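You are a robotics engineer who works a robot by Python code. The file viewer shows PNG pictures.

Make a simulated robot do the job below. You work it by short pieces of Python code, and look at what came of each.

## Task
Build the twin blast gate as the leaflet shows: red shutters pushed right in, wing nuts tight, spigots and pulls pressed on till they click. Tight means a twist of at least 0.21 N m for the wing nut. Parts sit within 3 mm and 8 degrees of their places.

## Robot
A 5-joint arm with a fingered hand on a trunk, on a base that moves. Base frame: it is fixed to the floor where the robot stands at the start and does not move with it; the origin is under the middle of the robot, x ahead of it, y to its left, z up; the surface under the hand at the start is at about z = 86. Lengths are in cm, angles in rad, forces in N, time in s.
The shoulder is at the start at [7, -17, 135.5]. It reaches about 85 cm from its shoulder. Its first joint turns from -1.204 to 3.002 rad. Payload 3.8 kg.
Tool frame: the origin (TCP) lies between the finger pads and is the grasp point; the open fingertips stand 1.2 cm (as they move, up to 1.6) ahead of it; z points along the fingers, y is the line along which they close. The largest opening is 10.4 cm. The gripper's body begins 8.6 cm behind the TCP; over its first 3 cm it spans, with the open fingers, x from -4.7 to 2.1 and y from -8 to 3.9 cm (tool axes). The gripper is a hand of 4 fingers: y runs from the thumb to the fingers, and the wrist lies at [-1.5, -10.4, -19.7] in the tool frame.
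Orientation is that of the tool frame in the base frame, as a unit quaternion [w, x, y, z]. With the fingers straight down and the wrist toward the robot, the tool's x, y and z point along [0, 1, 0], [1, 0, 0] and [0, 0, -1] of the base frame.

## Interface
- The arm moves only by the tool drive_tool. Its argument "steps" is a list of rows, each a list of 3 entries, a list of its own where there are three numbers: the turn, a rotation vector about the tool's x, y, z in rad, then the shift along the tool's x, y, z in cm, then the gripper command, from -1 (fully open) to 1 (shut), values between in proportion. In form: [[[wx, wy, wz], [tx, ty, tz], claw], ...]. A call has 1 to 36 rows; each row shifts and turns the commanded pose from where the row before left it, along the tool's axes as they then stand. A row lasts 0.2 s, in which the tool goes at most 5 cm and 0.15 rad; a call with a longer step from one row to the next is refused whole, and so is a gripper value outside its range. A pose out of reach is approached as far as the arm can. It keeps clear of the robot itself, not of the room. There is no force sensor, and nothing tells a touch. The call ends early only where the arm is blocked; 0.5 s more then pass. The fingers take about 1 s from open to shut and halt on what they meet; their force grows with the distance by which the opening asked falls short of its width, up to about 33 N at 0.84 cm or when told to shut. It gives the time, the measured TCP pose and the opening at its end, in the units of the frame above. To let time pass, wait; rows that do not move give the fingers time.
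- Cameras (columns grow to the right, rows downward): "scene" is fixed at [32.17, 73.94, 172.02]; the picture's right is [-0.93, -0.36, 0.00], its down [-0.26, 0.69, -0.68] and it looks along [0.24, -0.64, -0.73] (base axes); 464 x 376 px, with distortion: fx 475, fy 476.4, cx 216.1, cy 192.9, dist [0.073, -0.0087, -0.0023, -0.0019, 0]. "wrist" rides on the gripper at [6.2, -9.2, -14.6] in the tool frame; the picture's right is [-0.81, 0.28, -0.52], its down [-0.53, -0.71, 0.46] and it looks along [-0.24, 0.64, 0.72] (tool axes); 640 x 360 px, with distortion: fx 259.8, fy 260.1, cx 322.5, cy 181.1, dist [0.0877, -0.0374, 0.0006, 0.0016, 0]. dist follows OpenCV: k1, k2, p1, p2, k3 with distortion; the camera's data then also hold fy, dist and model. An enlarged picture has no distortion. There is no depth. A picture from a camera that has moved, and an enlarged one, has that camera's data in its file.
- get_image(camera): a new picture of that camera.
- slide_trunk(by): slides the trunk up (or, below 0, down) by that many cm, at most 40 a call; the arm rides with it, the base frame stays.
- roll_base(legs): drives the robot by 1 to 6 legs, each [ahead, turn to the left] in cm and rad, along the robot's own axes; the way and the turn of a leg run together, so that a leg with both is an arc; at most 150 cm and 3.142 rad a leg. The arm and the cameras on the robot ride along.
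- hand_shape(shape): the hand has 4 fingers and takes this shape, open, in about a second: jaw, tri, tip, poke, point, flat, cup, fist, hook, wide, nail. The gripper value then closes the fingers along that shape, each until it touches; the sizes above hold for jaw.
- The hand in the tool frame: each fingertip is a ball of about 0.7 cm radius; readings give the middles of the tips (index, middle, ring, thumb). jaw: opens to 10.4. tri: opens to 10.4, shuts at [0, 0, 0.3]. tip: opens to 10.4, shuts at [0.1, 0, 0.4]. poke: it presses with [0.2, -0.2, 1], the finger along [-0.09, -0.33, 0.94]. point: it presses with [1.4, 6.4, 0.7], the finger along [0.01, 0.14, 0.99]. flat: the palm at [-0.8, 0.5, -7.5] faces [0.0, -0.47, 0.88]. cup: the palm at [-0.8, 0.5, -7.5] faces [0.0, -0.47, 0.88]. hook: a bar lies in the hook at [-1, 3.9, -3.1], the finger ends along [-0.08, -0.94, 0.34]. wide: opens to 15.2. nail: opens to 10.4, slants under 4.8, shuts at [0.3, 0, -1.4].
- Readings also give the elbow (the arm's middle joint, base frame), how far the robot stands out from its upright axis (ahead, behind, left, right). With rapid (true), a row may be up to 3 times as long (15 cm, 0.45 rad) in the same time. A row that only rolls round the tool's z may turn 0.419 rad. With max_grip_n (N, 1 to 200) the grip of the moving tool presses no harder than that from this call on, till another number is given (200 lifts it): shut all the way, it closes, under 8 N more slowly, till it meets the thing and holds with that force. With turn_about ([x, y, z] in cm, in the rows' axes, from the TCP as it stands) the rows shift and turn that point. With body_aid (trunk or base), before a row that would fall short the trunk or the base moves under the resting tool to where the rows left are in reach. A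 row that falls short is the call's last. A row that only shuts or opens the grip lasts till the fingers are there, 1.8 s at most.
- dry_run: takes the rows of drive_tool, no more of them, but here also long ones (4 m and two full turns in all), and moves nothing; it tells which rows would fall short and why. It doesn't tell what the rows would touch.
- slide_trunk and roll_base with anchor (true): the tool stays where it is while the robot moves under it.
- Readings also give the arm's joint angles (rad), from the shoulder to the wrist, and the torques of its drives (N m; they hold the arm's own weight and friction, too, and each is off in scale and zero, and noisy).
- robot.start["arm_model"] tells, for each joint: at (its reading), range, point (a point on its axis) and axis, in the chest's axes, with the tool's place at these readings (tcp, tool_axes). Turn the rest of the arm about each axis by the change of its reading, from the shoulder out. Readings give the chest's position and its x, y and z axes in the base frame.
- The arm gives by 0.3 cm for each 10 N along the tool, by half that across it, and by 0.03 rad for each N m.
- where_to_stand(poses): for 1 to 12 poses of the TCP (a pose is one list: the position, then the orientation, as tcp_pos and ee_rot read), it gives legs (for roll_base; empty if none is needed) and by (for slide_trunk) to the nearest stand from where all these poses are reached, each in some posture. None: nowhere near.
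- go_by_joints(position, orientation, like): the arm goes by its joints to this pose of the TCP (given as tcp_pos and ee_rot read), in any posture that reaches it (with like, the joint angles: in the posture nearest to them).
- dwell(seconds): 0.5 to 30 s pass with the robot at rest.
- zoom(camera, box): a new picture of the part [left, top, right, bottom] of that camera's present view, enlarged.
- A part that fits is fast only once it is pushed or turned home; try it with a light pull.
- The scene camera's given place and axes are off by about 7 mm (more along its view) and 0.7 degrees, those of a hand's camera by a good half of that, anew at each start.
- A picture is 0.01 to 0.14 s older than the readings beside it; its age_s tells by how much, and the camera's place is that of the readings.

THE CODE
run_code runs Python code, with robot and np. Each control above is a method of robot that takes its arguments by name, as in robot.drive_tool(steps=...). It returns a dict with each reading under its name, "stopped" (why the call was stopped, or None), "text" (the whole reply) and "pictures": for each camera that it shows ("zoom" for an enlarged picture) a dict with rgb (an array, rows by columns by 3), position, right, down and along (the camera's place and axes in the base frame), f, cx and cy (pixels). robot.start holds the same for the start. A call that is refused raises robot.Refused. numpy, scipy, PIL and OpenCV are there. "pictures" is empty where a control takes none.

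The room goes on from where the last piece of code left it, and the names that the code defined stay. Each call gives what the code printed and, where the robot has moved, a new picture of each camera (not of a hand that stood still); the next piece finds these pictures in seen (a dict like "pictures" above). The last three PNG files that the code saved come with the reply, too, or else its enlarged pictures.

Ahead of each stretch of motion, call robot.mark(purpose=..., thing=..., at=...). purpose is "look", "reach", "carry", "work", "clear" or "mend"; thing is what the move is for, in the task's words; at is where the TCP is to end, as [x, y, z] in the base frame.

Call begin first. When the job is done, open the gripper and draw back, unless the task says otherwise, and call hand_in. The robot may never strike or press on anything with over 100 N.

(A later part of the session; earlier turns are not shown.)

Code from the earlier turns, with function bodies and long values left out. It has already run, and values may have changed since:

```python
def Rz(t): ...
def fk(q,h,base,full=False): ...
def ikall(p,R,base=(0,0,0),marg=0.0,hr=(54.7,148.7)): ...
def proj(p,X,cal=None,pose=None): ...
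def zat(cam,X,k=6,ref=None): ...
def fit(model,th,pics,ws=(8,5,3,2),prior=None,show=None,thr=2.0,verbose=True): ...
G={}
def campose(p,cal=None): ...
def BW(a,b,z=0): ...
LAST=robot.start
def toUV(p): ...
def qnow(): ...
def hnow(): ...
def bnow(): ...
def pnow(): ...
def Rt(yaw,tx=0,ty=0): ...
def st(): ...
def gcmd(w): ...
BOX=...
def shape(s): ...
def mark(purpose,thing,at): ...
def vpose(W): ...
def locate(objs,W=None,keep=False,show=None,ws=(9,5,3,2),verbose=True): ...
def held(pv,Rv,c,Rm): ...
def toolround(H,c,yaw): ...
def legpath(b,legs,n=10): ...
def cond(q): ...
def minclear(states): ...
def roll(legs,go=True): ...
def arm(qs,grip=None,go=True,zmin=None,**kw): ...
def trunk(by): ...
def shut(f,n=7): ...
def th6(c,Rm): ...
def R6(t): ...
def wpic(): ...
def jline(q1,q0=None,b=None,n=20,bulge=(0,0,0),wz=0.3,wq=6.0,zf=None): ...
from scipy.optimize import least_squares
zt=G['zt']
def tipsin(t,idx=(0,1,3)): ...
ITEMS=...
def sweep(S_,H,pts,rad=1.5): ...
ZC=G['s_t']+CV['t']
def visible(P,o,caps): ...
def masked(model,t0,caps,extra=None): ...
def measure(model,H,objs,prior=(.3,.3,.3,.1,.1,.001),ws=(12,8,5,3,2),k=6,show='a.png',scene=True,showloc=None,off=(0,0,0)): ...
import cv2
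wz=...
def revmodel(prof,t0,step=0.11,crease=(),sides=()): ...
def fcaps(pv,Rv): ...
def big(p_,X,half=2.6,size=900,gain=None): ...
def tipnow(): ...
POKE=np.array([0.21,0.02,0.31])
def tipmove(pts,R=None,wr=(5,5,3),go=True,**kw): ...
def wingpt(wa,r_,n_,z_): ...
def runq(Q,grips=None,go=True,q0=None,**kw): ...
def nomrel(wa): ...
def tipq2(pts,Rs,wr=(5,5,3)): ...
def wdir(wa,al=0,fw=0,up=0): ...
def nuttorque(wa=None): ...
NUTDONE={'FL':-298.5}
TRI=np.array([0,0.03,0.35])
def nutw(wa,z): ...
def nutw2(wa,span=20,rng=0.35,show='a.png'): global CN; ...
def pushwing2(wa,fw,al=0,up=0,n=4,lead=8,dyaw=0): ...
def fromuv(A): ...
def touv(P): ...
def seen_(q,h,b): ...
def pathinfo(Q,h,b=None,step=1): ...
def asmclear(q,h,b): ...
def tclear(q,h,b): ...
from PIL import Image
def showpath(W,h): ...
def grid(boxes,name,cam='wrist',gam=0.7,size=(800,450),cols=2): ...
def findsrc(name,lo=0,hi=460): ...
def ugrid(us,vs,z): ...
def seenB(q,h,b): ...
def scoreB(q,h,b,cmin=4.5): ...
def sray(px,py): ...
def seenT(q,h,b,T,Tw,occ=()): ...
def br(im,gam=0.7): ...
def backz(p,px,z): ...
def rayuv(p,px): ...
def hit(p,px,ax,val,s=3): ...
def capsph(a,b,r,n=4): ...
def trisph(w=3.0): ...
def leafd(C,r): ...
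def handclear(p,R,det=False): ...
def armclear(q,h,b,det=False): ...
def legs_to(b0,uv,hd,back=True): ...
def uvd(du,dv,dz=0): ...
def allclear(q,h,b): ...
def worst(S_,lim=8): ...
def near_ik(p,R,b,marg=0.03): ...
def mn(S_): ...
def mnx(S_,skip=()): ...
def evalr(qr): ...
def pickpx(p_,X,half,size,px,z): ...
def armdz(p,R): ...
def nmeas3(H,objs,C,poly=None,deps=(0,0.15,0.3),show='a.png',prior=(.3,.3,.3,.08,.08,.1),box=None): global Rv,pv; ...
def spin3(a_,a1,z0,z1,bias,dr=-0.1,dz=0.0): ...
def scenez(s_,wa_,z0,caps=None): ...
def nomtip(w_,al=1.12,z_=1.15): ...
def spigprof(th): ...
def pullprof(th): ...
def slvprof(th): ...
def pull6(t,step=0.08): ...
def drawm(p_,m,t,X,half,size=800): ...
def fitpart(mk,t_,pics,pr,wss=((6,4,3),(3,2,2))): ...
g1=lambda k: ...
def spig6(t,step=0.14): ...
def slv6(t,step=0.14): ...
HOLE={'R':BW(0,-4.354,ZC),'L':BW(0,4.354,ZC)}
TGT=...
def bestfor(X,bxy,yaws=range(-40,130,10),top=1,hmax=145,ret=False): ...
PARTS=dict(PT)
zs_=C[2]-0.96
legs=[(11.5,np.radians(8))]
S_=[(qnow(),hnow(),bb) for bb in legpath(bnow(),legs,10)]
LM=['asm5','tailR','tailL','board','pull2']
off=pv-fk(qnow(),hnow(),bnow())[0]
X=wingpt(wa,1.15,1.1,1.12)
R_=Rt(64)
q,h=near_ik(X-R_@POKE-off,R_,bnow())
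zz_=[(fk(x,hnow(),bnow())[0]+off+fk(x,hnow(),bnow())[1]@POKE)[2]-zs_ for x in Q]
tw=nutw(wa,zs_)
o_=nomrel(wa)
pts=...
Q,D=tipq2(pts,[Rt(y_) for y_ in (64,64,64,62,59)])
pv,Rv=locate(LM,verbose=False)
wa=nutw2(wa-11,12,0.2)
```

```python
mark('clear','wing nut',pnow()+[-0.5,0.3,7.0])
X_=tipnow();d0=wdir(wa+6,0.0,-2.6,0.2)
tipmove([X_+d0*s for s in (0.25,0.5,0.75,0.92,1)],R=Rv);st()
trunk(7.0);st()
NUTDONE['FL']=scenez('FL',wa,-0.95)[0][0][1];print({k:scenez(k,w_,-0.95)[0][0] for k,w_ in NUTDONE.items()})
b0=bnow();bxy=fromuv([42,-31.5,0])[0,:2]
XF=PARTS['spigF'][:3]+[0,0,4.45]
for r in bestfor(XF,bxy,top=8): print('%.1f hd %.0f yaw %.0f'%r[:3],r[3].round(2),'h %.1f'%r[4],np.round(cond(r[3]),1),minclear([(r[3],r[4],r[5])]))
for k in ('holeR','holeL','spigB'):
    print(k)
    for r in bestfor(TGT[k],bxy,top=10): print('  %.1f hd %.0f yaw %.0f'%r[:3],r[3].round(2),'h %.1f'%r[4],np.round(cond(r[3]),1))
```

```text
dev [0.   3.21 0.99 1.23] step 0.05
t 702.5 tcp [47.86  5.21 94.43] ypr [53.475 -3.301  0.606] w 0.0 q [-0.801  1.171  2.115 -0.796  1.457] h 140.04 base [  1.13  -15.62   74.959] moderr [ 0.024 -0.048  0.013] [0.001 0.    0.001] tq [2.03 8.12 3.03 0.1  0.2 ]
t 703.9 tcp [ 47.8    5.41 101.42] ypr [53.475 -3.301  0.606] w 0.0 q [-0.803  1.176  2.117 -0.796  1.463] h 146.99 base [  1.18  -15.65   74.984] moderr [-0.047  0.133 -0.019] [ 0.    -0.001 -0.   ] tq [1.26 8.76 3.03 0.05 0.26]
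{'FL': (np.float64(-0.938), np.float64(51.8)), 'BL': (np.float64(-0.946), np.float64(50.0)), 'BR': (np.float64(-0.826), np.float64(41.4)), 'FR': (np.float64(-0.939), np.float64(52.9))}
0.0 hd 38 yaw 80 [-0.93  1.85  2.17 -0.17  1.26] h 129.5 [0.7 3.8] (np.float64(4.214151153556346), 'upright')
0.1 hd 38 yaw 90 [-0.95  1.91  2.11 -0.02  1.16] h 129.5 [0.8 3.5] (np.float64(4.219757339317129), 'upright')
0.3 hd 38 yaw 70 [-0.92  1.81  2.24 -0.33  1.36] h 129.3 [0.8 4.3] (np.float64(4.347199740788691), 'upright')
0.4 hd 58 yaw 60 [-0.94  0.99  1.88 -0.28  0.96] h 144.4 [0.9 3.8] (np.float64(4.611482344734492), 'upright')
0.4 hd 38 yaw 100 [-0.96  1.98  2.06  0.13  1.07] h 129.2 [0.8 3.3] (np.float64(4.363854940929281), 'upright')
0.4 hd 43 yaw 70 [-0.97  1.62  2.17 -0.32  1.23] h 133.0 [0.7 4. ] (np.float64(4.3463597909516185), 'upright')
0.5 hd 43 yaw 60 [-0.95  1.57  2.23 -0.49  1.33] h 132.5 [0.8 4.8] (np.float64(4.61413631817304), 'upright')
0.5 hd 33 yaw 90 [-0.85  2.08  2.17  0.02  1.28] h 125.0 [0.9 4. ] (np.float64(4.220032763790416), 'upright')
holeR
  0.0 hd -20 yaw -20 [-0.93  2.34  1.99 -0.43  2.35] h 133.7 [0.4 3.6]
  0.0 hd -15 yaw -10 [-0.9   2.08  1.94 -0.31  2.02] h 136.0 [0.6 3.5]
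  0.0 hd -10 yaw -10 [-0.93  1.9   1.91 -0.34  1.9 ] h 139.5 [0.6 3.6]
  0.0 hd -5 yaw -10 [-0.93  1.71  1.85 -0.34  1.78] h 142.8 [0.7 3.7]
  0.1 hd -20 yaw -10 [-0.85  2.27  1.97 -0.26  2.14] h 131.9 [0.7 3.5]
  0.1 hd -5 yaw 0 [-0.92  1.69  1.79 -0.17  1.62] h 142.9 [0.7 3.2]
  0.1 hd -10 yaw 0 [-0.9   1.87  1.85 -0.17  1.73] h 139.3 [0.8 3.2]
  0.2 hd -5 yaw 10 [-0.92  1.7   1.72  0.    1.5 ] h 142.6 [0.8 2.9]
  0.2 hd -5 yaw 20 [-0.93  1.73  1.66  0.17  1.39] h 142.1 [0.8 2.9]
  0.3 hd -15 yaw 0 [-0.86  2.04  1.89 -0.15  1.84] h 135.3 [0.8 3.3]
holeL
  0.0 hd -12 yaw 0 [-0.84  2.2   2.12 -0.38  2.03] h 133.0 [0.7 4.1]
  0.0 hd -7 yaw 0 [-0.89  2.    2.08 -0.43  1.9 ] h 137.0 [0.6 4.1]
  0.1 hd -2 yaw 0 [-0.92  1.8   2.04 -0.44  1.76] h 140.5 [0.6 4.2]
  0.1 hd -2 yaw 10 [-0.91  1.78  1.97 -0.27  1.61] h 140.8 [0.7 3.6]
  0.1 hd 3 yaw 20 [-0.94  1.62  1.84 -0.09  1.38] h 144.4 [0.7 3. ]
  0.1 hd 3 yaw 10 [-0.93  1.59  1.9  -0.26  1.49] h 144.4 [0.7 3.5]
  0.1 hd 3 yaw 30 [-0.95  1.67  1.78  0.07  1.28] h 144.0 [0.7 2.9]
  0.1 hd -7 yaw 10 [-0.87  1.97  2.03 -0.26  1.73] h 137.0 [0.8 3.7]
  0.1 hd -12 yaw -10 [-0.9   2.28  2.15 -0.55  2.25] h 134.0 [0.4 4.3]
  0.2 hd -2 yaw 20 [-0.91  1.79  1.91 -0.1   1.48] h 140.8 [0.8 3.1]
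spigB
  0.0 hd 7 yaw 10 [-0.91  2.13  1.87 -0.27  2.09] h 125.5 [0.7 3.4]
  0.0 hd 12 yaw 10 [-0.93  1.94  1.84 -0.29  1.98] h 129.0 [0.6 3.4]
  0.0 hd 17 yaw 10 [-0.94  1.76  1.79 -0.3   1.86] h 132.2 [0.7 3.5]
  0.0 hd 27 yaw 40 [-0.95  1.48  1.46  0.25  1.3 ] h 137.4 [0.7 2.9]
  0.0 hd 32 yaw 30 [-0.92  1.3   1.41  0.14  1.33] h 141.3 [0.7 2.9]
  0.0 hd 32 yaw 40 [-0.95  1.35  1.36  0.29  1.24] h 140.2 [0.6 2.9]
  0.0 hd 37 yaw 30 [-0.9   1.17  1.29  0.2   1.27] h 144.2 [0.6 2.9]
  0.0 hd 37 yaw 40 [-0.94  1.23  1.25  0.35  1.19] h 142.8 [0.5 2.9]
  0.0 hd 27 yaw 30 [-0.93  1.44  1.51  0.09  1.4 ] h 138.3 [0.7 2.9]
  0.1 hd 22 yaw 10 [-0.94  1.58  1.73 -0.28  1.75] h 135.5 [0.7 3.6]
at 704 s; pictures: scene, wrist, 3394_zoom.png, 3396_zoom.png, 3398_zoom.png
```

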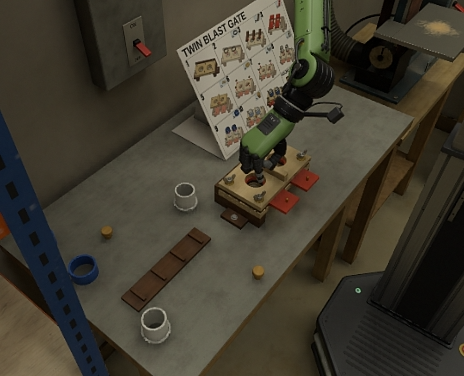

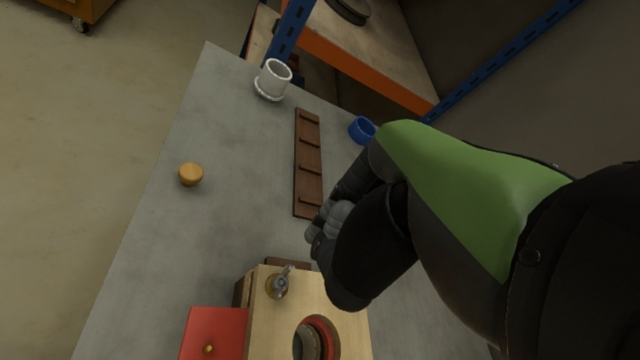

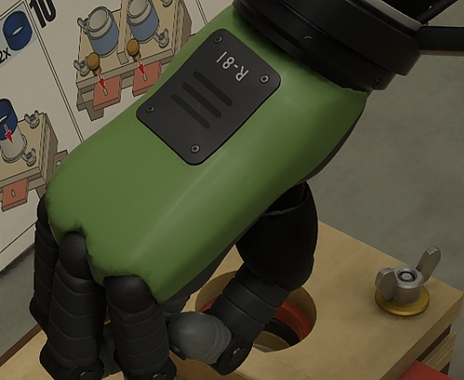

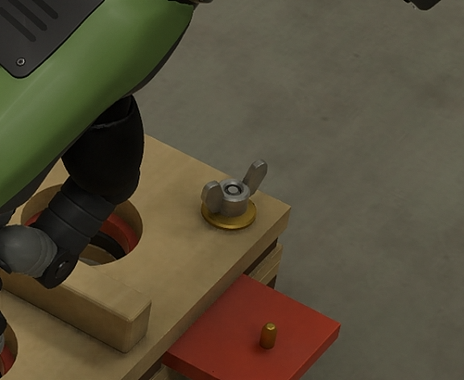

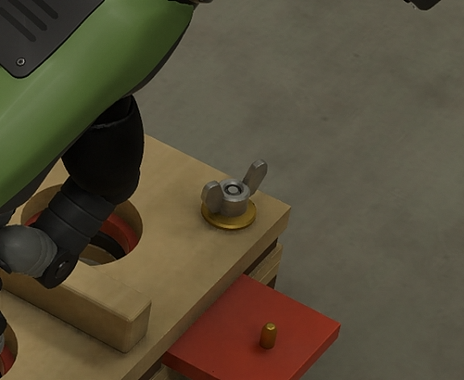

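```python
hdF=np.radians(44);b0=bnow();q_=qnow();h_=hnow();out=[]
for a1 in range(4,40,4):
  for d1 in (6,10,14,18,22):
    def f(x):
        b=legpath(b0,[(d1,np.radians(a1)),(x[0],0),(x[1],hdF-b0[2]-np.radians(a1))],2)[-1];return b[:2]-bxy
    s=least_squares(f,[15,25])
    if s.cost>1e-4 or min(s.x)<0: continue
    legs=[(d1,np.radians(a1)),(s.x[0],0),(s.x[1],hdF-b0[2]-np.radians(a1))];B=legpath(b0,legs,14)
    out.append((minclear([(q_,h_,b) for b in B]),legs,min(toUV(b)[1] for b in B)))
out.sort(key=lambda x:-x[0][0])
for o in out[:8]: print(o[0],[(round(float(d),1),round(np.degrees(a))) for d,a in o[1]],round(o[2],1))
```

```text
(np.float64(7.323538270420942), 'upright') [(6.0, 32), (1.6, 0), (50.4, -63)] -36.9
(np.float64(6.969027328996718), 'upright') [(6.0, 28), (5.6, 0), (46.3, -59)] -36.8
(np.float64(6.282256298939389), 'upright') [(6.0, 24), (10.1, 0), (41.6, -55)] -36.6
(np.float64(6.178128026478104), 'upright') [(10.0, 28), (3.4, 0), (44.3, -59)] -36.5
(np.float64(5.461487338844153), 'upright') [(10.0, 24), (7.8, 0), (39.7, -55)] -36.3
(np.float64(5.260143400546642), 'upright') [(14.0, 28), (1.3, 0), (42.2, -59)] -36.3
(np.float64(5.059548152039463), 'upright') [(6.0, 20), (15.2, 0), (36.1, -51)] -36.2
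(np.float64(4.6407183787489235), 'upright') [(14.0, 24), (5.5, 0), (37.9, -55)] -36.1
at 704 s; pictures: none, as the robot has not moved
```

```python
def f(x): return legpath(b0,[(0,x[0]),(x[1],hdF-b0[2]-x[0])],2)[-1][:2]-bxy
s=least_squares(f,[0.6,57]);legs=[(0,s.x[0]),(s.x[1],hdF-b0[2]-s.x[0])];B=legpath(b0,legs,24)
print([(round(float(d),1),round(np.degrees(a))) for d,a in legs],minclear([(q_,h_,b) for b in B]),sweep([(q_,h_,b) for b in B],(np.zeros(3),np.eye(3)),[(0.2,0,1.0),(0,-4,-3),(-3,3,-3)],3))
mark('reach','spigot',XF+[0,0,0.35])
roll(legs);st();print(touv(np.r_[bnow()[:2],0]))
pv,Rv=locate(['board','spigF','pull2','spigB'])
```

```text
[(0.0, 37), (58.4, -68)] (np.float64(8.380511870026455), 'upright') {'table': 14.6, 'wall': 33.2, 'leaflet': 22.1, 'asm': 5.3, 'pull2': 12.1, 'spigF': 9.1}
t 709.7 tcp [ 63.41  31.2  101.47] ypr [21.835 -3.205  0.785] w 0.0 q [-0.806  1.183  2.117 -0.794  1.471] h 147.12 base [12.67  37.9   43.416] moderr [-0.008 -0.087 -0.146] [ 0.001  0.001 -0.002] tq [1.81 8.16 2.94 0.15 0.25]
[[ 41.751 -31.367   0.   ]]
vis [ 63.483  31.236 101.565] [21.84  -3.126  0.763] adj [-1.208  0.021 -0.82   0.165  0.067  0.074] n [('board', 100), ('spigF', 116), ('pull2', 0)] med 0.27 inl 0.94
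at 710 s; pictures: scene, wrist, 3402_zoom.png, 3403_zoom.png, 3404_zoom.png
```

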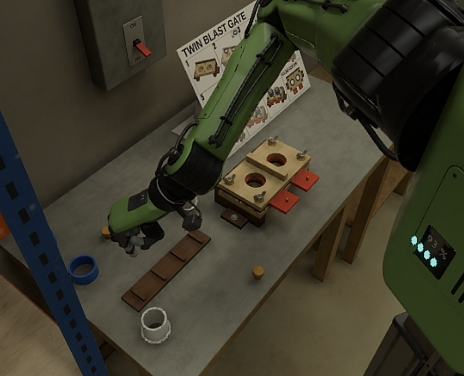

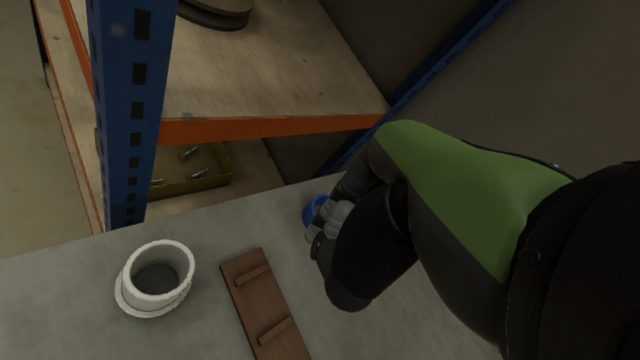

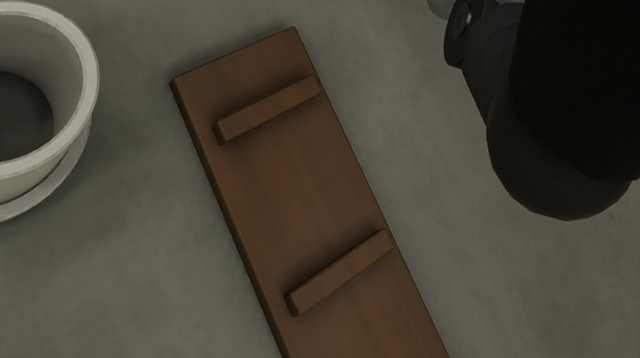

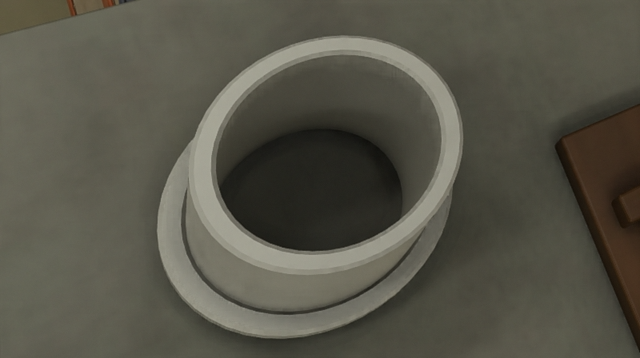

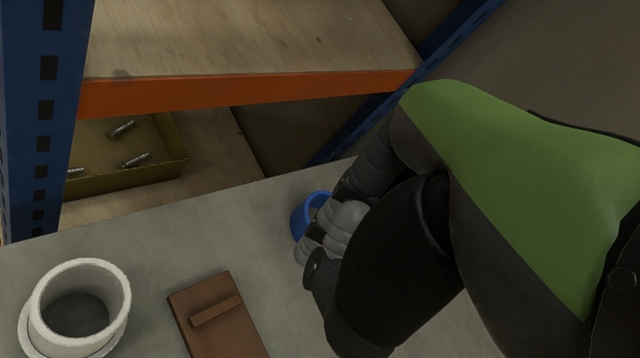

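```python
def boxd(C_,r,n): lo,hi=BOX[n];return (np.linalg.norm(np.maximum(np.maximum(np.array(lo)-C_,C_-np.array(hi)),0),axis=1)-r).min()
def handbox(S_,w,names=('upright','wall','swbox','lever')):
    c_,r_=trisph(w);o={}
    for s in S_:
        p_,R1=fk(*s);C_=touv(c_@R1.T+p_)
        for n in names: o[n]=min(o.get(n,99),round(float(boxd(C_,r_,n)),1))
        o['leaf']=min(o.get('leaf',99),round(float(leafd(C_,r_).min()),1));o['zmin']=min(o.get('zmin',999),round(float((C_[:,2]-r_).min()-zt),1))
    return {k:v for k,v in o.items() if v<15}
off=pv-fk(qnow(),hnow(),bnow())[0];R_=Rt(62);q,h=near_ik(XF-R_@TRI-off,R_,bnow(),0.08);print(q.round(2),h,cond(q))
Q=jline(q,n=10,wz=0.2);S_=[(x,hnow(),bnow()) for x in Q];print(handbox(S_,10.4),handbox(S_,6.6),handbox([(q,h,bnow())],6.6))
shape('tri');arm(Q,grip=gcmd(6.6));trunk(h+3.0-hnow());st()
pv,Rv=locate(['board','spigF','pull2']);print(pv+Rv@TRI-XF,np.array(LAST['fingertips']))
```

```text
[-0.95  1.57  2.23 -0.46  1.31] 132.64587514492572 (np.float64(0.753527831251232), np.float64(4.669120758150217))
{'upright': 1.9, 'zmin': 14.6} {'upright': 3.7, 'zmin': 14.7} {'upright': 3.7, 'zmin': 3.7}
t 715.1 tcp [57.57 37.25 93.77] ypr [61.872 -0.028 -0.111] w 6.61 q [-0.949  1.569  2.225 -0.464  1.306] h 135.79 base [12.62  37.89  43.408] moderr [-0.039 -0.105 -0.131] [ 0.     0.001 -0.001] tq [4.8  7.14 2.57 0.14 0.21]
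vis [57.6   37.379 93.948] [61.946 -0.131 -0.07 ] adj [ 0.429 -0.37  -0.055  0.074  0.115 -0.014] n [('board', 24), ('spigF', 100)] med 0.23 inl 0.93
[-0.022  0.053  3.267] [[ 0.91  3.91  0.41]
 [-0.87  3.97  0.42]
 [-2.52 -0.73 -5.68]
 [-0.01 -4.19  0.32]]
at 715 s; pictures: scene, wrist, 3410_zoom.png, 3411_zoom.png
```

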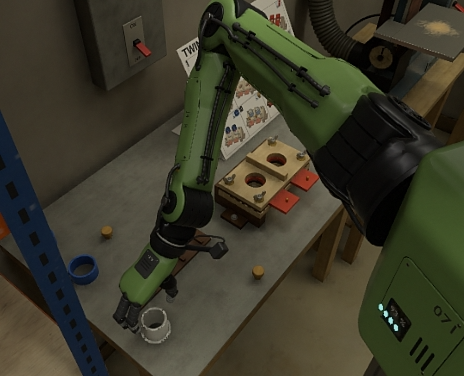

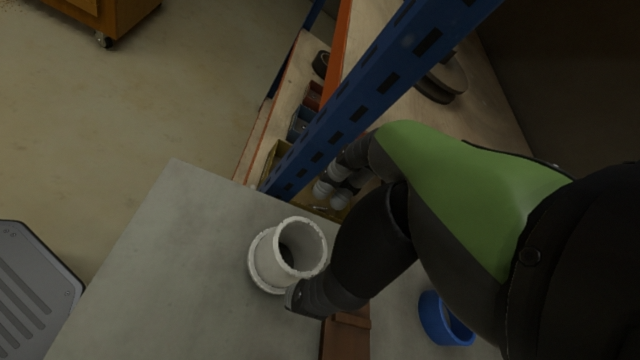

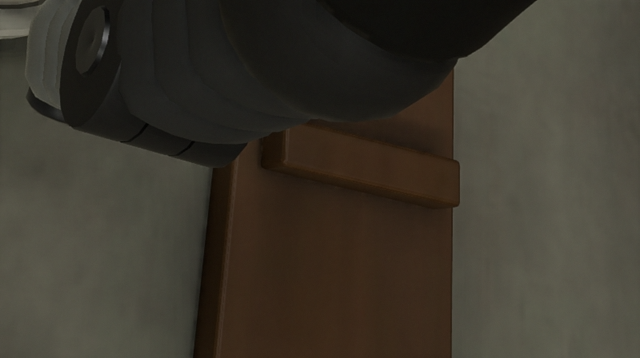

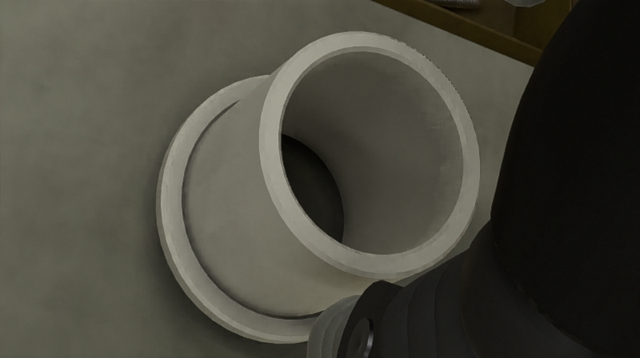

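```python
def pmeas(mk,H,objs,C=None,hc=2.7,half=4.5,k=3.6,show='a.png',scene=True,ws=((10,6,4),(3,2,2)),prior=(.3,.3,.3,.05,.05,1e-4),t0=None,caps=None,extra=None,verbose=True):
    global pv,Rv
    if objs: pv,Rv=locate(objs,verbose=False);W=locate.W
    else: W=wpic();pv,Rv=vpose(W)
    t=th6(pv+Rv@H[0],Rv@H[1]) if t0 is None else np.array(t0,float);X=t[:3]+[0,0,hc]
    pics=[wz(W,X,k)]+([zat('scene',X,6)] if scene else []);cp=(caps or fcaps)(pv,Rv)
    for w_ in ws: m=masked(mk(t),t,cp,extra);t=fit(m,t,pics,ws=w_,prior=list(prior),verbose=(w_==ws[-1]) and verbose)
    if show:
        ims=[]
        for p_,(E,nn,ok) in zip(pics,fit.obs):
            im,M=big(p_,X,half,800);P,_=m(t,campose(p_)[0],0)
            for u_,v_ in proj(p_,P[ok])@M[:,:2].T+M[:,2]: cv2.circle(im,(int(u_),int(v_)),2,(0,255,0),-1)
            ims.append(im)
        Image.fromarray(np.hstack(ims)).save(show)
    A=Rz(G['ba']).T;Hn=held(pv,Rv,t[:3],R6(t));measure.pics=pics
    if verbose: print('tilt',np.degrees(A[:2,:2]@t[3:5]).round(1),'' if C is None else 'off %s'%(A@(t[:3]-C)).round(3),'H',Hn[0].round(3),'n',[int(o[2].sum()) for o in fit.obs]);tipsin(t)
    return t,Hn
trunk(-3.25);shut(15,5);st()
t,H=pmeas(spig6,None,None,PARTS['spigF'][:3],t0=PARTS['spigF'])
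```

```text
t 718.2 tcp [57.7  37.29 90.6 ] ypr [61.983 -0.167 -0.195] w 3.87 q [-0.949  1.566  2.224 -0.461  1.302] h 132.49 base [12.72  37.85  43.408] moderr [ 0.025 -0.014  0.032] [ 0.    -0.001 -0.001] tq [4.2  6.9  2.41 0.24 0.24]
fit [57.527 37.18  85.986 -0.01  -0.013  0.   ] n 285 med 0.33 inl 0.94
tilt [-0.3 -0.9] off [-0.051 -0.198  0.106] H [-0.018 -0.223  4.75 ] n [119, 166]
tips in part frame [[0.66, 2.84, 4.41], [2.11, 1.9, 4.29], [-1.18, -2.44, 4.47]]
at 718 s; pictures: scene, wrist, a.png
```

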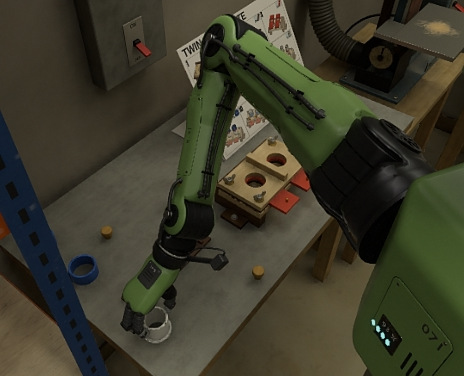

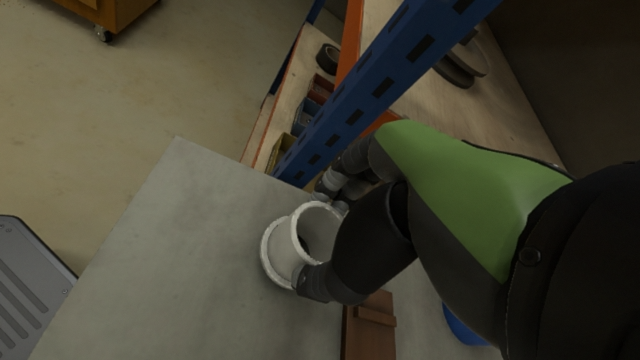

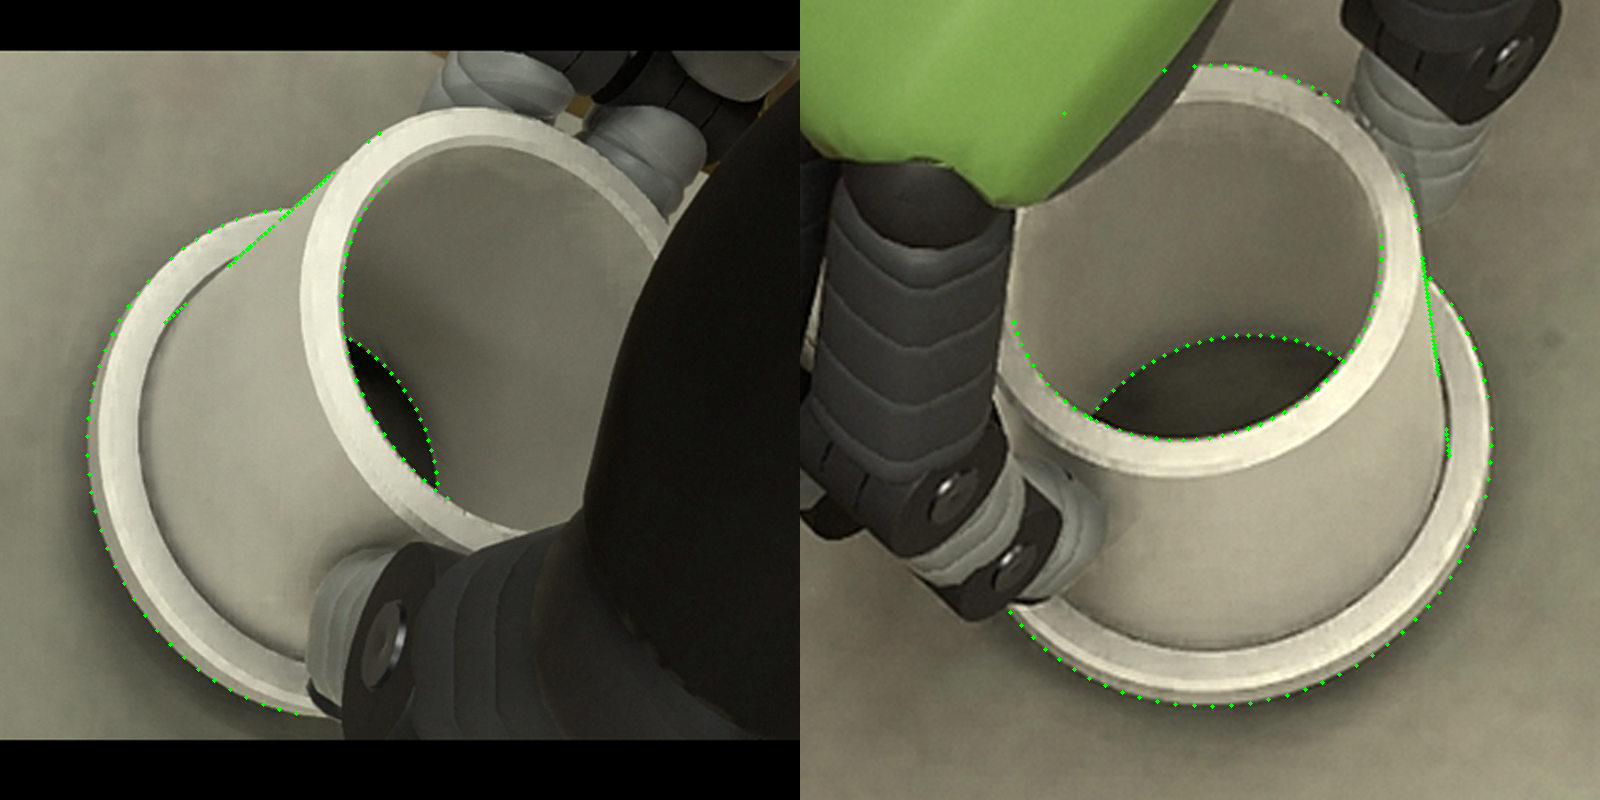

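```python
def carryplan(H,Xb,hd,yaw,zclear,pts,rad=3.0,n=12,w=4.7,**kw):
    """Xb: where the part's base is to hover; trunk first, then arm, then base turn"""
    b=np.r_[bnow()[:2],np.radians(hd)];p,R=toolround(H,Xb,yaw);q,h=min([x for x in ikall(p,R,b,marg=0.06,hr=(100,148.5))],key=lambda x:np.linalg.norm(x[0]-qnow()))
    hh=max(h+zclear-Xb[2],hnow());legs=[(0,b[2]-bnow()[2])];Q=jline(q,n=n,**kw)
    for f in ('arm','roll'):
        S_=[(x,hh,bnow()) for x in Q]+[(q,hh,bb) for bb in legpath(bnow(),legs,20)] if f=='arm' else [(qnow(),hh,bb) for bb in legpath(bnow(),legs,20)]+[(x,hh,b) for x in Q]
        print(f,'first',minclear(S_),sweep(S_,H,pts,rad),handbox(S_,w))
    print('q',q.round(2),'h %.1f carry %.1f now %.1f'%(h,hh,hnow()),np.round(cond(q),1));return Q,h,hh,legs,p
ITEMS.pop('spigF');ITEMS['slv2']=((89.8,27.6),3,3.1);ITEMS['pull1']=((77.9,20.4),1.3,2.55)
Q,h,hh,legs,p=carryplan(H,HOLE['R']+[0,0,1.6],-10,-10,97.2,[(0,0,0)],wz=0.2)
```

```text
arm first (np.float64(0.49967907056437033), 'upright') {'table': 8.2, 'wall': 27.9, 'leaflet': 11.5, 'slv1': 7.9, 'spigB': 5.9, 'asm': 2.1} {'upright': 0.2, 'leaf': 12.4, 'zmin': 11.8}
roll first (np.float64(4.555019781230593), 'upright') {'table': 8.1, 'wall': 39.1, 'leaflet': 17.6, 'asm': -1.2} {'upright': 4.7, 'zmin': 11.7}
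q [-0.92  1.9   1.91 -0.32  1.91] h 137.9 carry 140.6 now 132.5 [0.7 3.6]
at 718 s; pictures: none, as the robot has not moved
```

```python
hh=143.5;b_=legpath(bnow(),legs,2)[-1];S_=[(qnow(),hh,bb) for bb in legpath(bnow(),legs,20)]+[(x,hh,b_) for x in Q];print(minclear(S_),sweep(S_,H,[(0,0,0)],3),handbox(S_,4.7))
mark('carry','spigot',p-[0,0,2.6])
trunk(hh-hnow());roll(legs)
p,R_=toolround(H,HOLE['R']+[0,0,1.6],-10);q,h=near_ik(p,R_,bnow());Q=jline(q,n=10,wz=0.3);S_=[(x,hnow(),bnow()) for x in Q];sw=sweep(S_,H,[(0,0,0)],3);print(sw,h)
assert sw['asm']>1.2
arm(Q);trunk(h+1.0-hnow());st()
LM=['asm5','tailR','tailL']
pv,Rv=locate(LM,show='b.png')
t,H=pmeas(spig6,H,LM,HOLE['R'])
```

```text
(np.float64(4.555019781230593), 'upright') {'table': 10.9, 'wall': 39.1, 'leaflet': 19.0, 'asm': 1.7} {'upright': 4.7, 'zmin': 14.5}
{'table': 11.3, 'wall': 39.1, 'leaflet': 19.1, 'asm': 2.1} 137.93424884066494
t 726.8 tcp [ 48.07 -10.04 100.26] ypr [-9.819 -0.429  0.687] w 3.76 q [-0.915  1.895  1.911 -0.328  1.901] h 138.89 base [12.65  37.91  -9.979] moderr [ 0.032 -0.064  0.01 ] [-0.001 -0.001  0.001] tq [ 8.41  7.69 -0.25 -0.18  0.21]
vis [ 47.998 -10.061 100.237] [-9.731 -0.313  0.851] adj [ 0.383 -0.809  2.433  0.078  0.04  -0.038] n [('asm5', 226), ('tailR', 18), ('tailL', 45)] med 0.34 inl 0.94
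fit [ 47.963 -10.128  95.352  -0.011   0.003  -1.25 ] n 295 med 0.3 inl 0.88
tilt [-0.7 -0. ] off [ 0.09  -0.115  2.42 ] H [-0.144 -0.052  4.889] n [86, 209]
tips in part frame [[0.39, 2.67, 4.56], [2.01, 1.62, 4.48], [-1.31, -2.58, 4.56]]
at 727 s; pictures: scene, wrist, b.png, a.png
```

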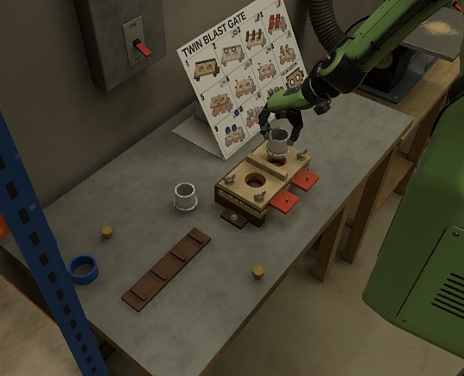

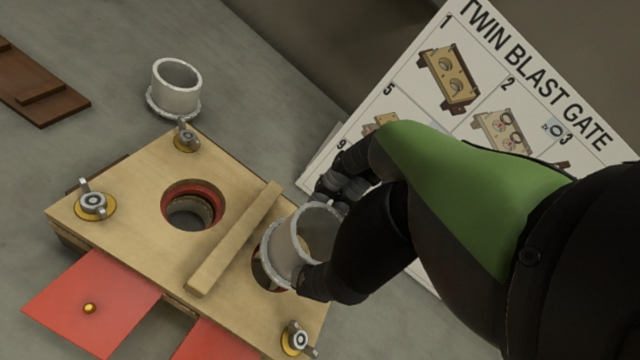

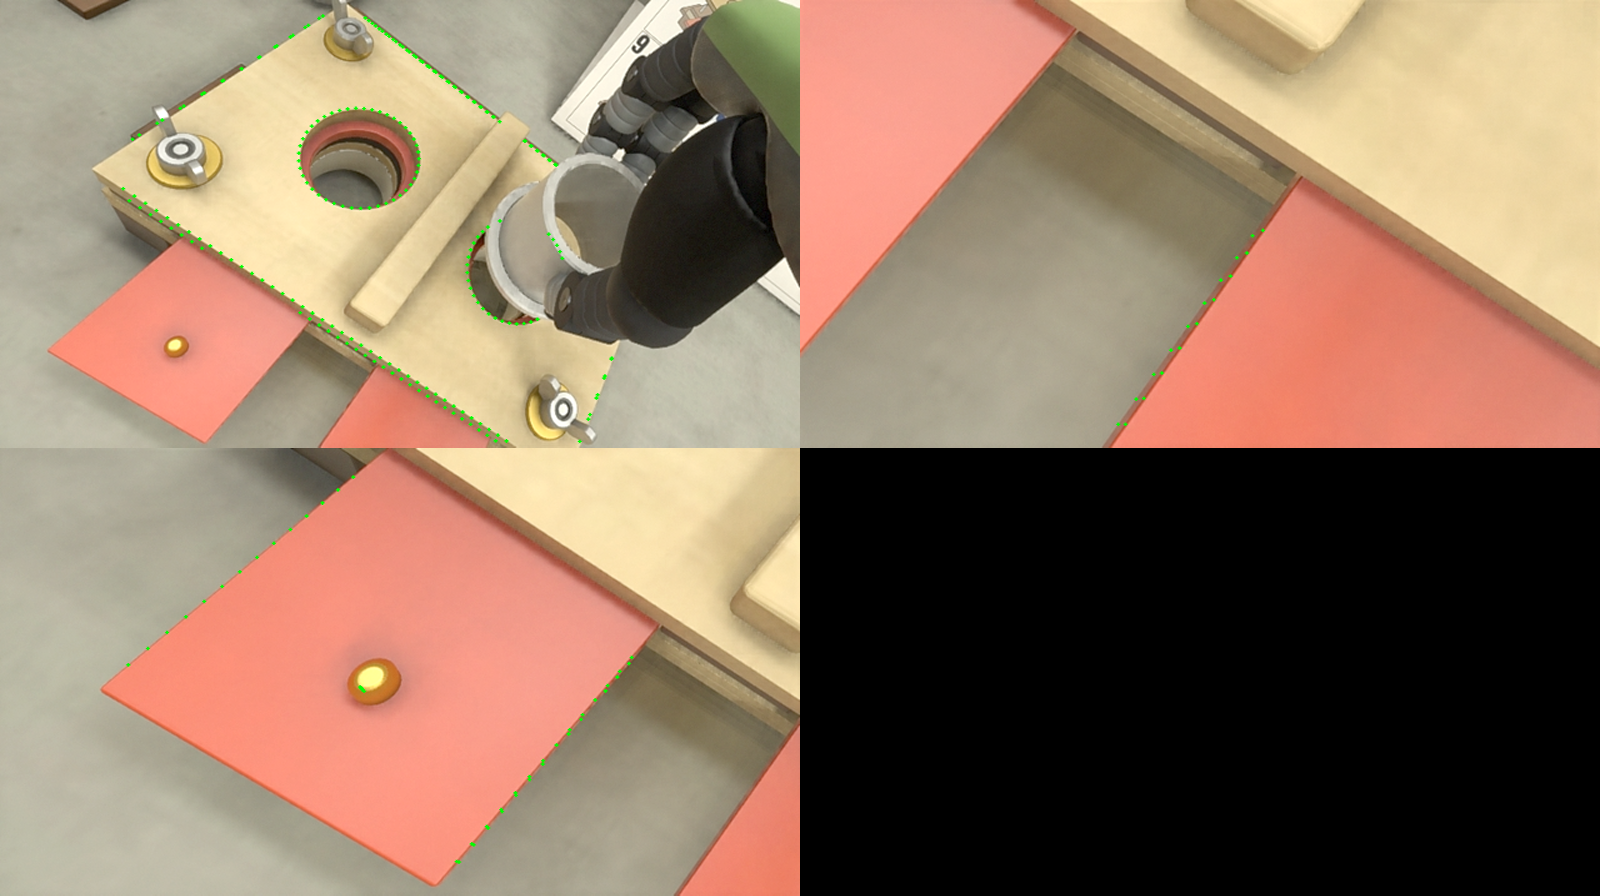

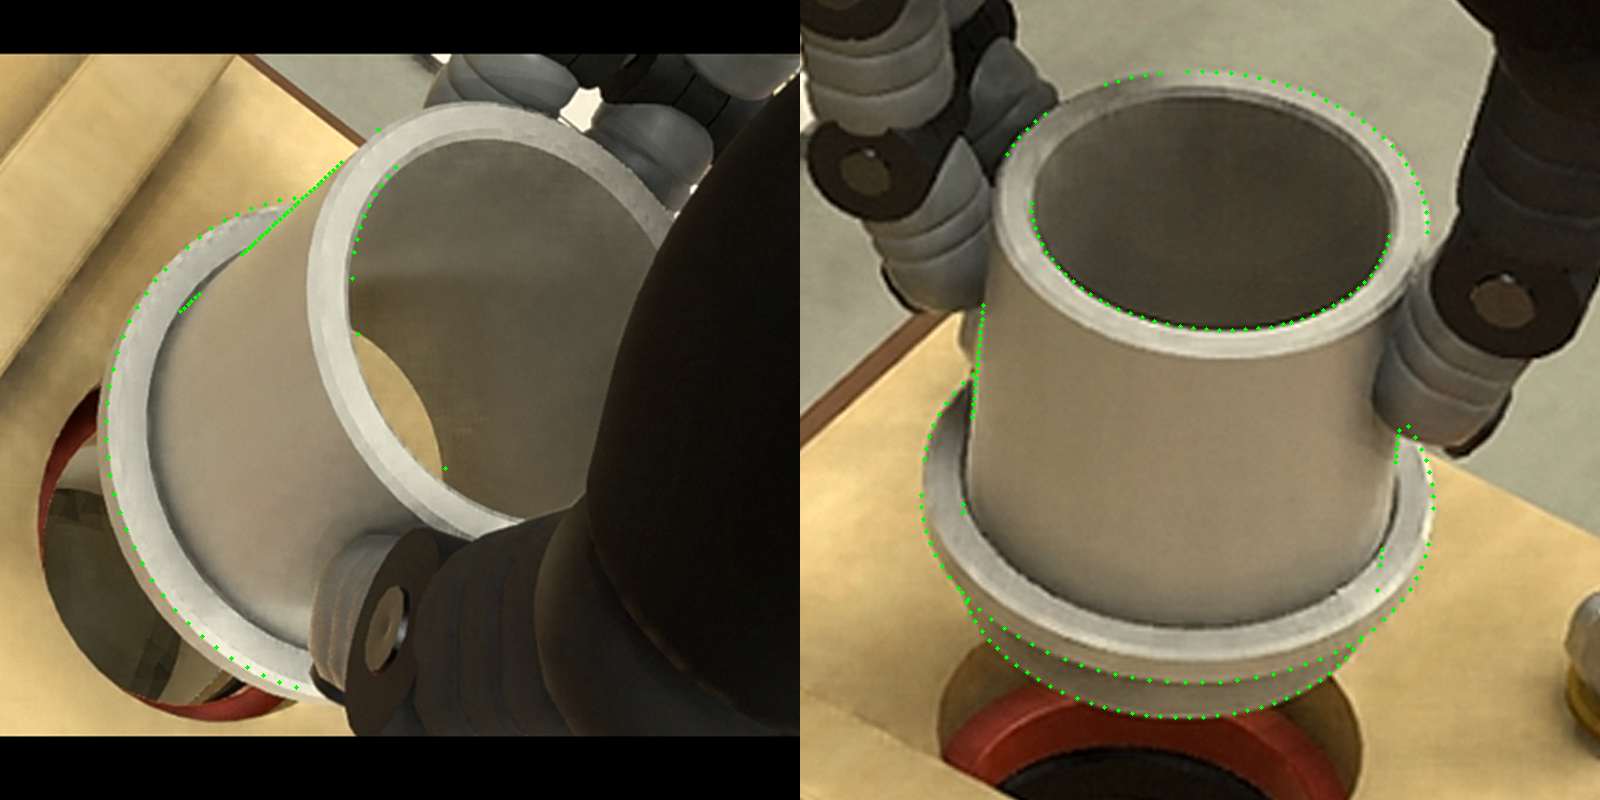

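```python
def cylocc(t,r_,z0,z1):
    def ex(P,o):
        R=R6(t);Pl=(P-t[:3])@R;ol=R.T@(o-t[:3]);V=ol-Pl;V/=np.linalg.norm(V,axis=1)[:,None];X=Pl[:,None]+V[:,None]*np.linspace(0.1,14,140)[None,:,None]
        return ~((np.linalg.norm(X[...,:2],axis=2)<r_)&(X[...,2]>z0)&(X[...,2]<z1)).any(1)
    return ex
def holefit(Ch,t,r_=2.42):
    out=[];ims=[]
    for p_ in (wz(locate.W,Ch,3.6),zat('scene',Ch,6)):
        o=campose(p_)[0];a=np.linspace(0,2*np.pi,120,endpoint=False);P0=np.c_[r_*np.cos(a),r_*np.sin(a),0*a];T=np.c_[-np.sin(a),np.cos(a),0*a]
        k=cylocc(t,2.5,-0.1,5.6)(P0+Ch,o)&cylocc(t,3.0,0.9,1.6)(P0+Ch,o)&visible(P0+Ch,o,fcaps(pv,Rv)+[(BW(-5.4,0,ZC+1.15),BW(5.4,0,ZC+1.15),1.1)]*0)
        Vv=o-(P0+Ch);bb=((P0+Ch+Vv*(1.95/Vv[:,2:]))-BW(0,0,0))@Rz(G['ba']);b0_=(P0+Ch-BW(0,0,0))@Rz(G['ba'])
        k&=~((np.minimum(bb[:,1],b0_[:,1])<0.85)&(np.maximum(bb[:,1],b0_[:,1])>-0.85))
        th=fit(lambda th,o,i:(P0[k]+Ch+[th[0],th[1],0],T[k]),[0,0],[p_],ws=(5,3,2),prior=[.1,.1],verbose=False);out.append((Rz(G['ba']).T@np.r_[th,0])[:2].round(3).tolist()+[int(k.sum())])
        im,M=big(p_,Ch,3.6,700)
        for u_,v_ in proj(p_,P0[k]+Ch+np.r_[th,0])@M[:,:2].T+M[:,2]: cv2.circle(im,(int(u_),int(v_)),2,(0,255,0),-1)
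        ims.append(im)
    Image.fromarray(np.hstack(ims)).save('b.png');print('hole off (wrist, scene)',out)
holefit(HOLE['R'],t)
def spig6(t,step=0.14): return revmodel(spigprof,t,step,crease=(),sides=(8,))
for d in ([0,0,0],[-0.1,0.1,0.1],[-0.1,0.1,0],[0,0.1,0.1]):
    tt,HH=pmeas(spig6,H,LM,HOLE['R'],t0=t+np.r_[d,0,0,0],ws=((5,3),(3,2,2)))
```

```text
hole off (wrist, scene) [[-0.083, -0.116, 51], [0.038, -0.087, 50]]
fit [ 47.969 -10.115  95.371  -0.01    0.003  -1.25 ] n 271 med 0.29 inl 0.88
tilt [-0.6 -0. ] off [ 0.092 -0.101  2.439] H [-0.134 -0.044  4.877] n [75, 196]
tips in part frame [[0.39, 2.67, 4.55], [2.01, 1.61, 4.47], [-1.31, -2.59, 4.55]]
fit [ 47.962 -10.123  95.351  -0.011   0.003  -1.25 ] n 281 med 0.3 inl 0.89
tilt [-0.6 -0. ] off [ 0.088 -0.111  2.419] H [-0.138 -0.05   4.886] n [80, 201]
tips in part frame [[0.39, 2.67, 4.56], [2.02, 1.61, 4.48], [-1.31, -2.59, 4.56]]
fit [ 47.963 -10.125  95.367  -0.011   0.004  -1.25 ] n 279 med 0.25 inl 0.87
tilt [-0.7  0. ] off [ 0.089 -0.113  2.434] H [-0.141 -0.053  4.874] n [78, 201]
tips in part frame [[0.39, 2.67, 4.55], [2.01, 1.61, 4.47], [-1.31, -2.59, 4.54]]
fit [ 47.967 -10.119  95.366  -0.01    0.003  -1.25 ] n 275 med 0.28 inl 0.88
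tilt [-0.6 -0. ] off [ 0.091 -0.106  2.434] H [-0.135 -0.047  4.876] n [76, 199]
tips in part frame [[0.39, 2.67, 4.55], [2.01, 1.61, 4.47], [-1.31, -2.59, 4.55]]
at 727 s; pictures: b.png, a.png
```

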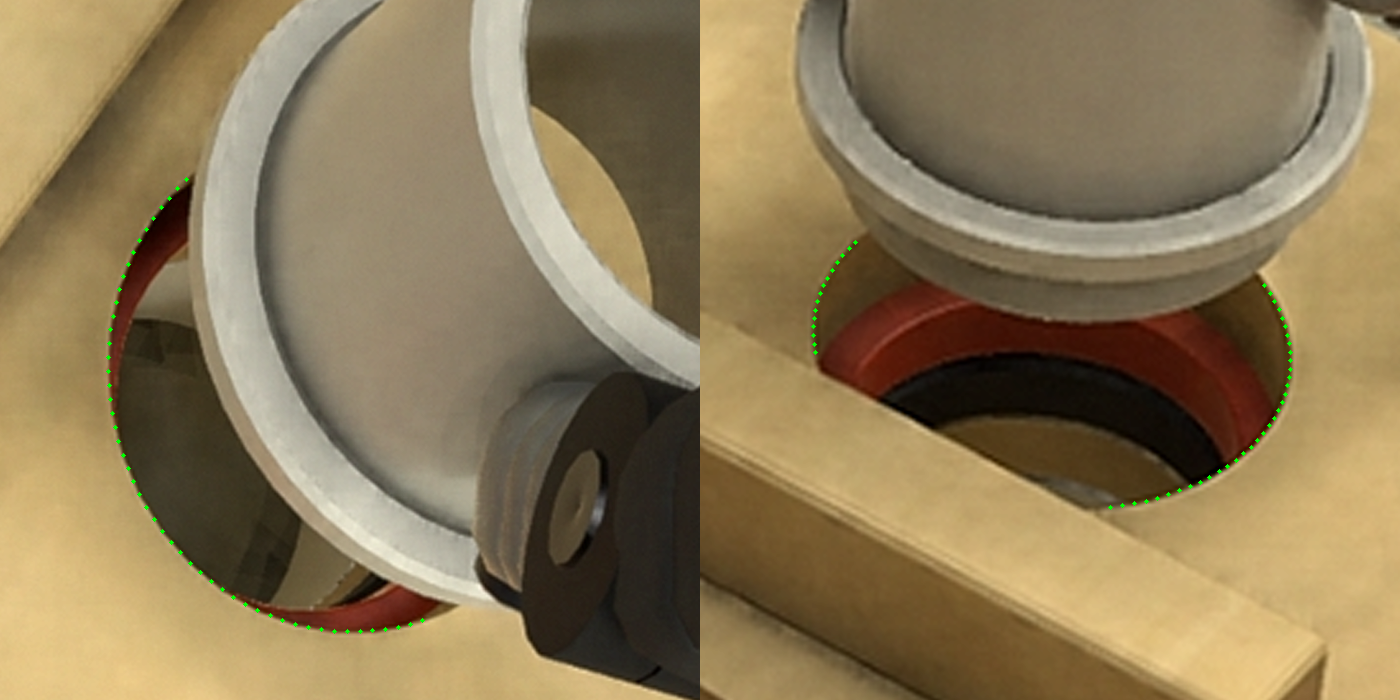

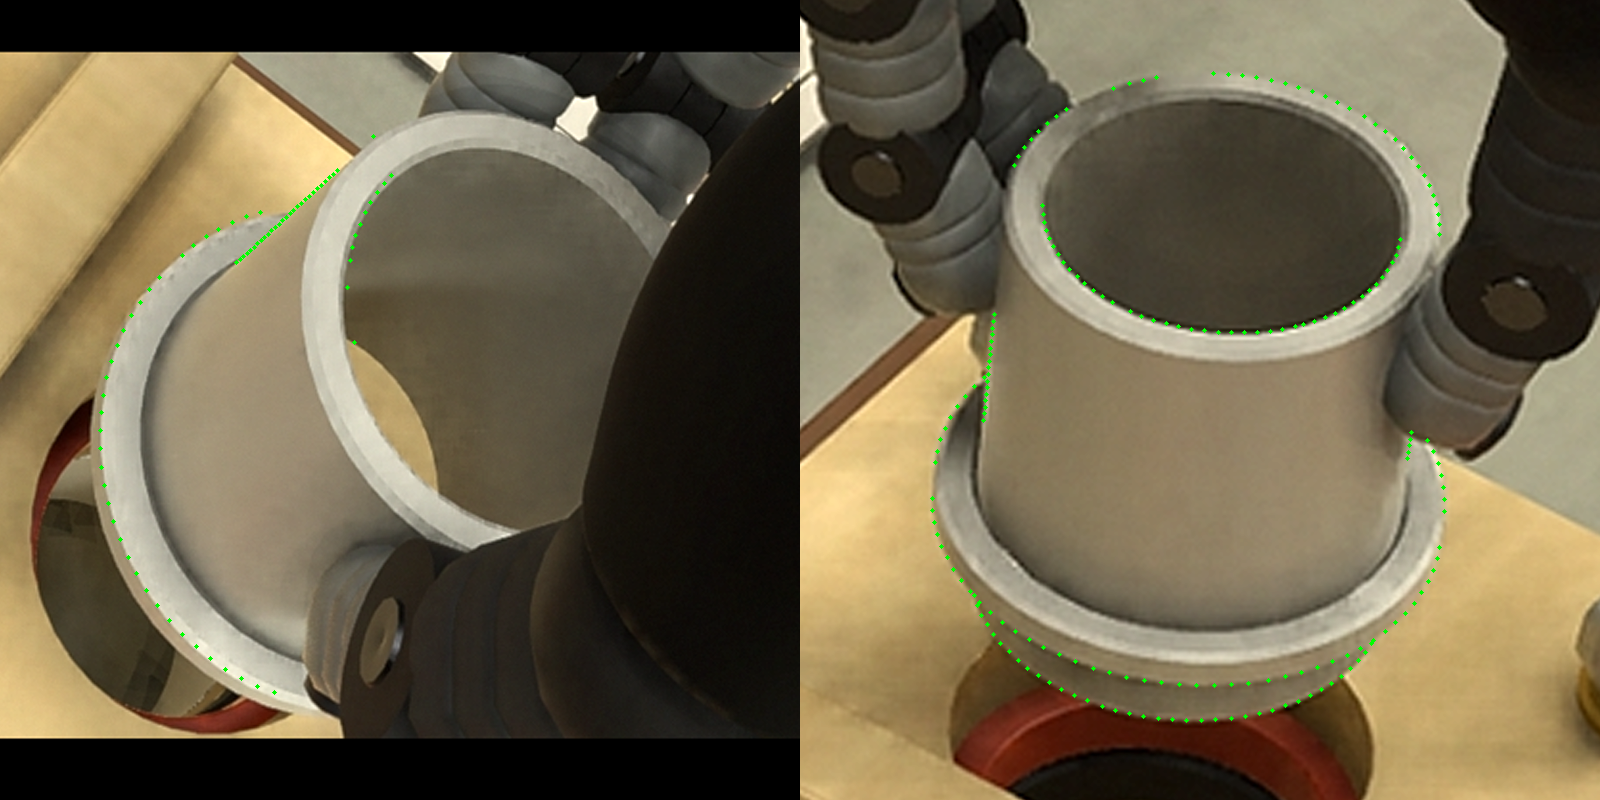

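```python
for n in ['nudge','held','pmeas','holefit','fnow','trunk','shut','arm','moveto','hold_grip','st']:
    try:
        print('-----',n); findsrc(n,0,560)
    except Exception as e:
        print(n,e)
```

```text
----- nudge
----- held
----- pmeas
----- holefit
----- fnow
----- trunk
----- shut
----- arm
----- moveto
----- hold_grip
----- st
at 727 s; pictures: none, as the robot has not moved
```

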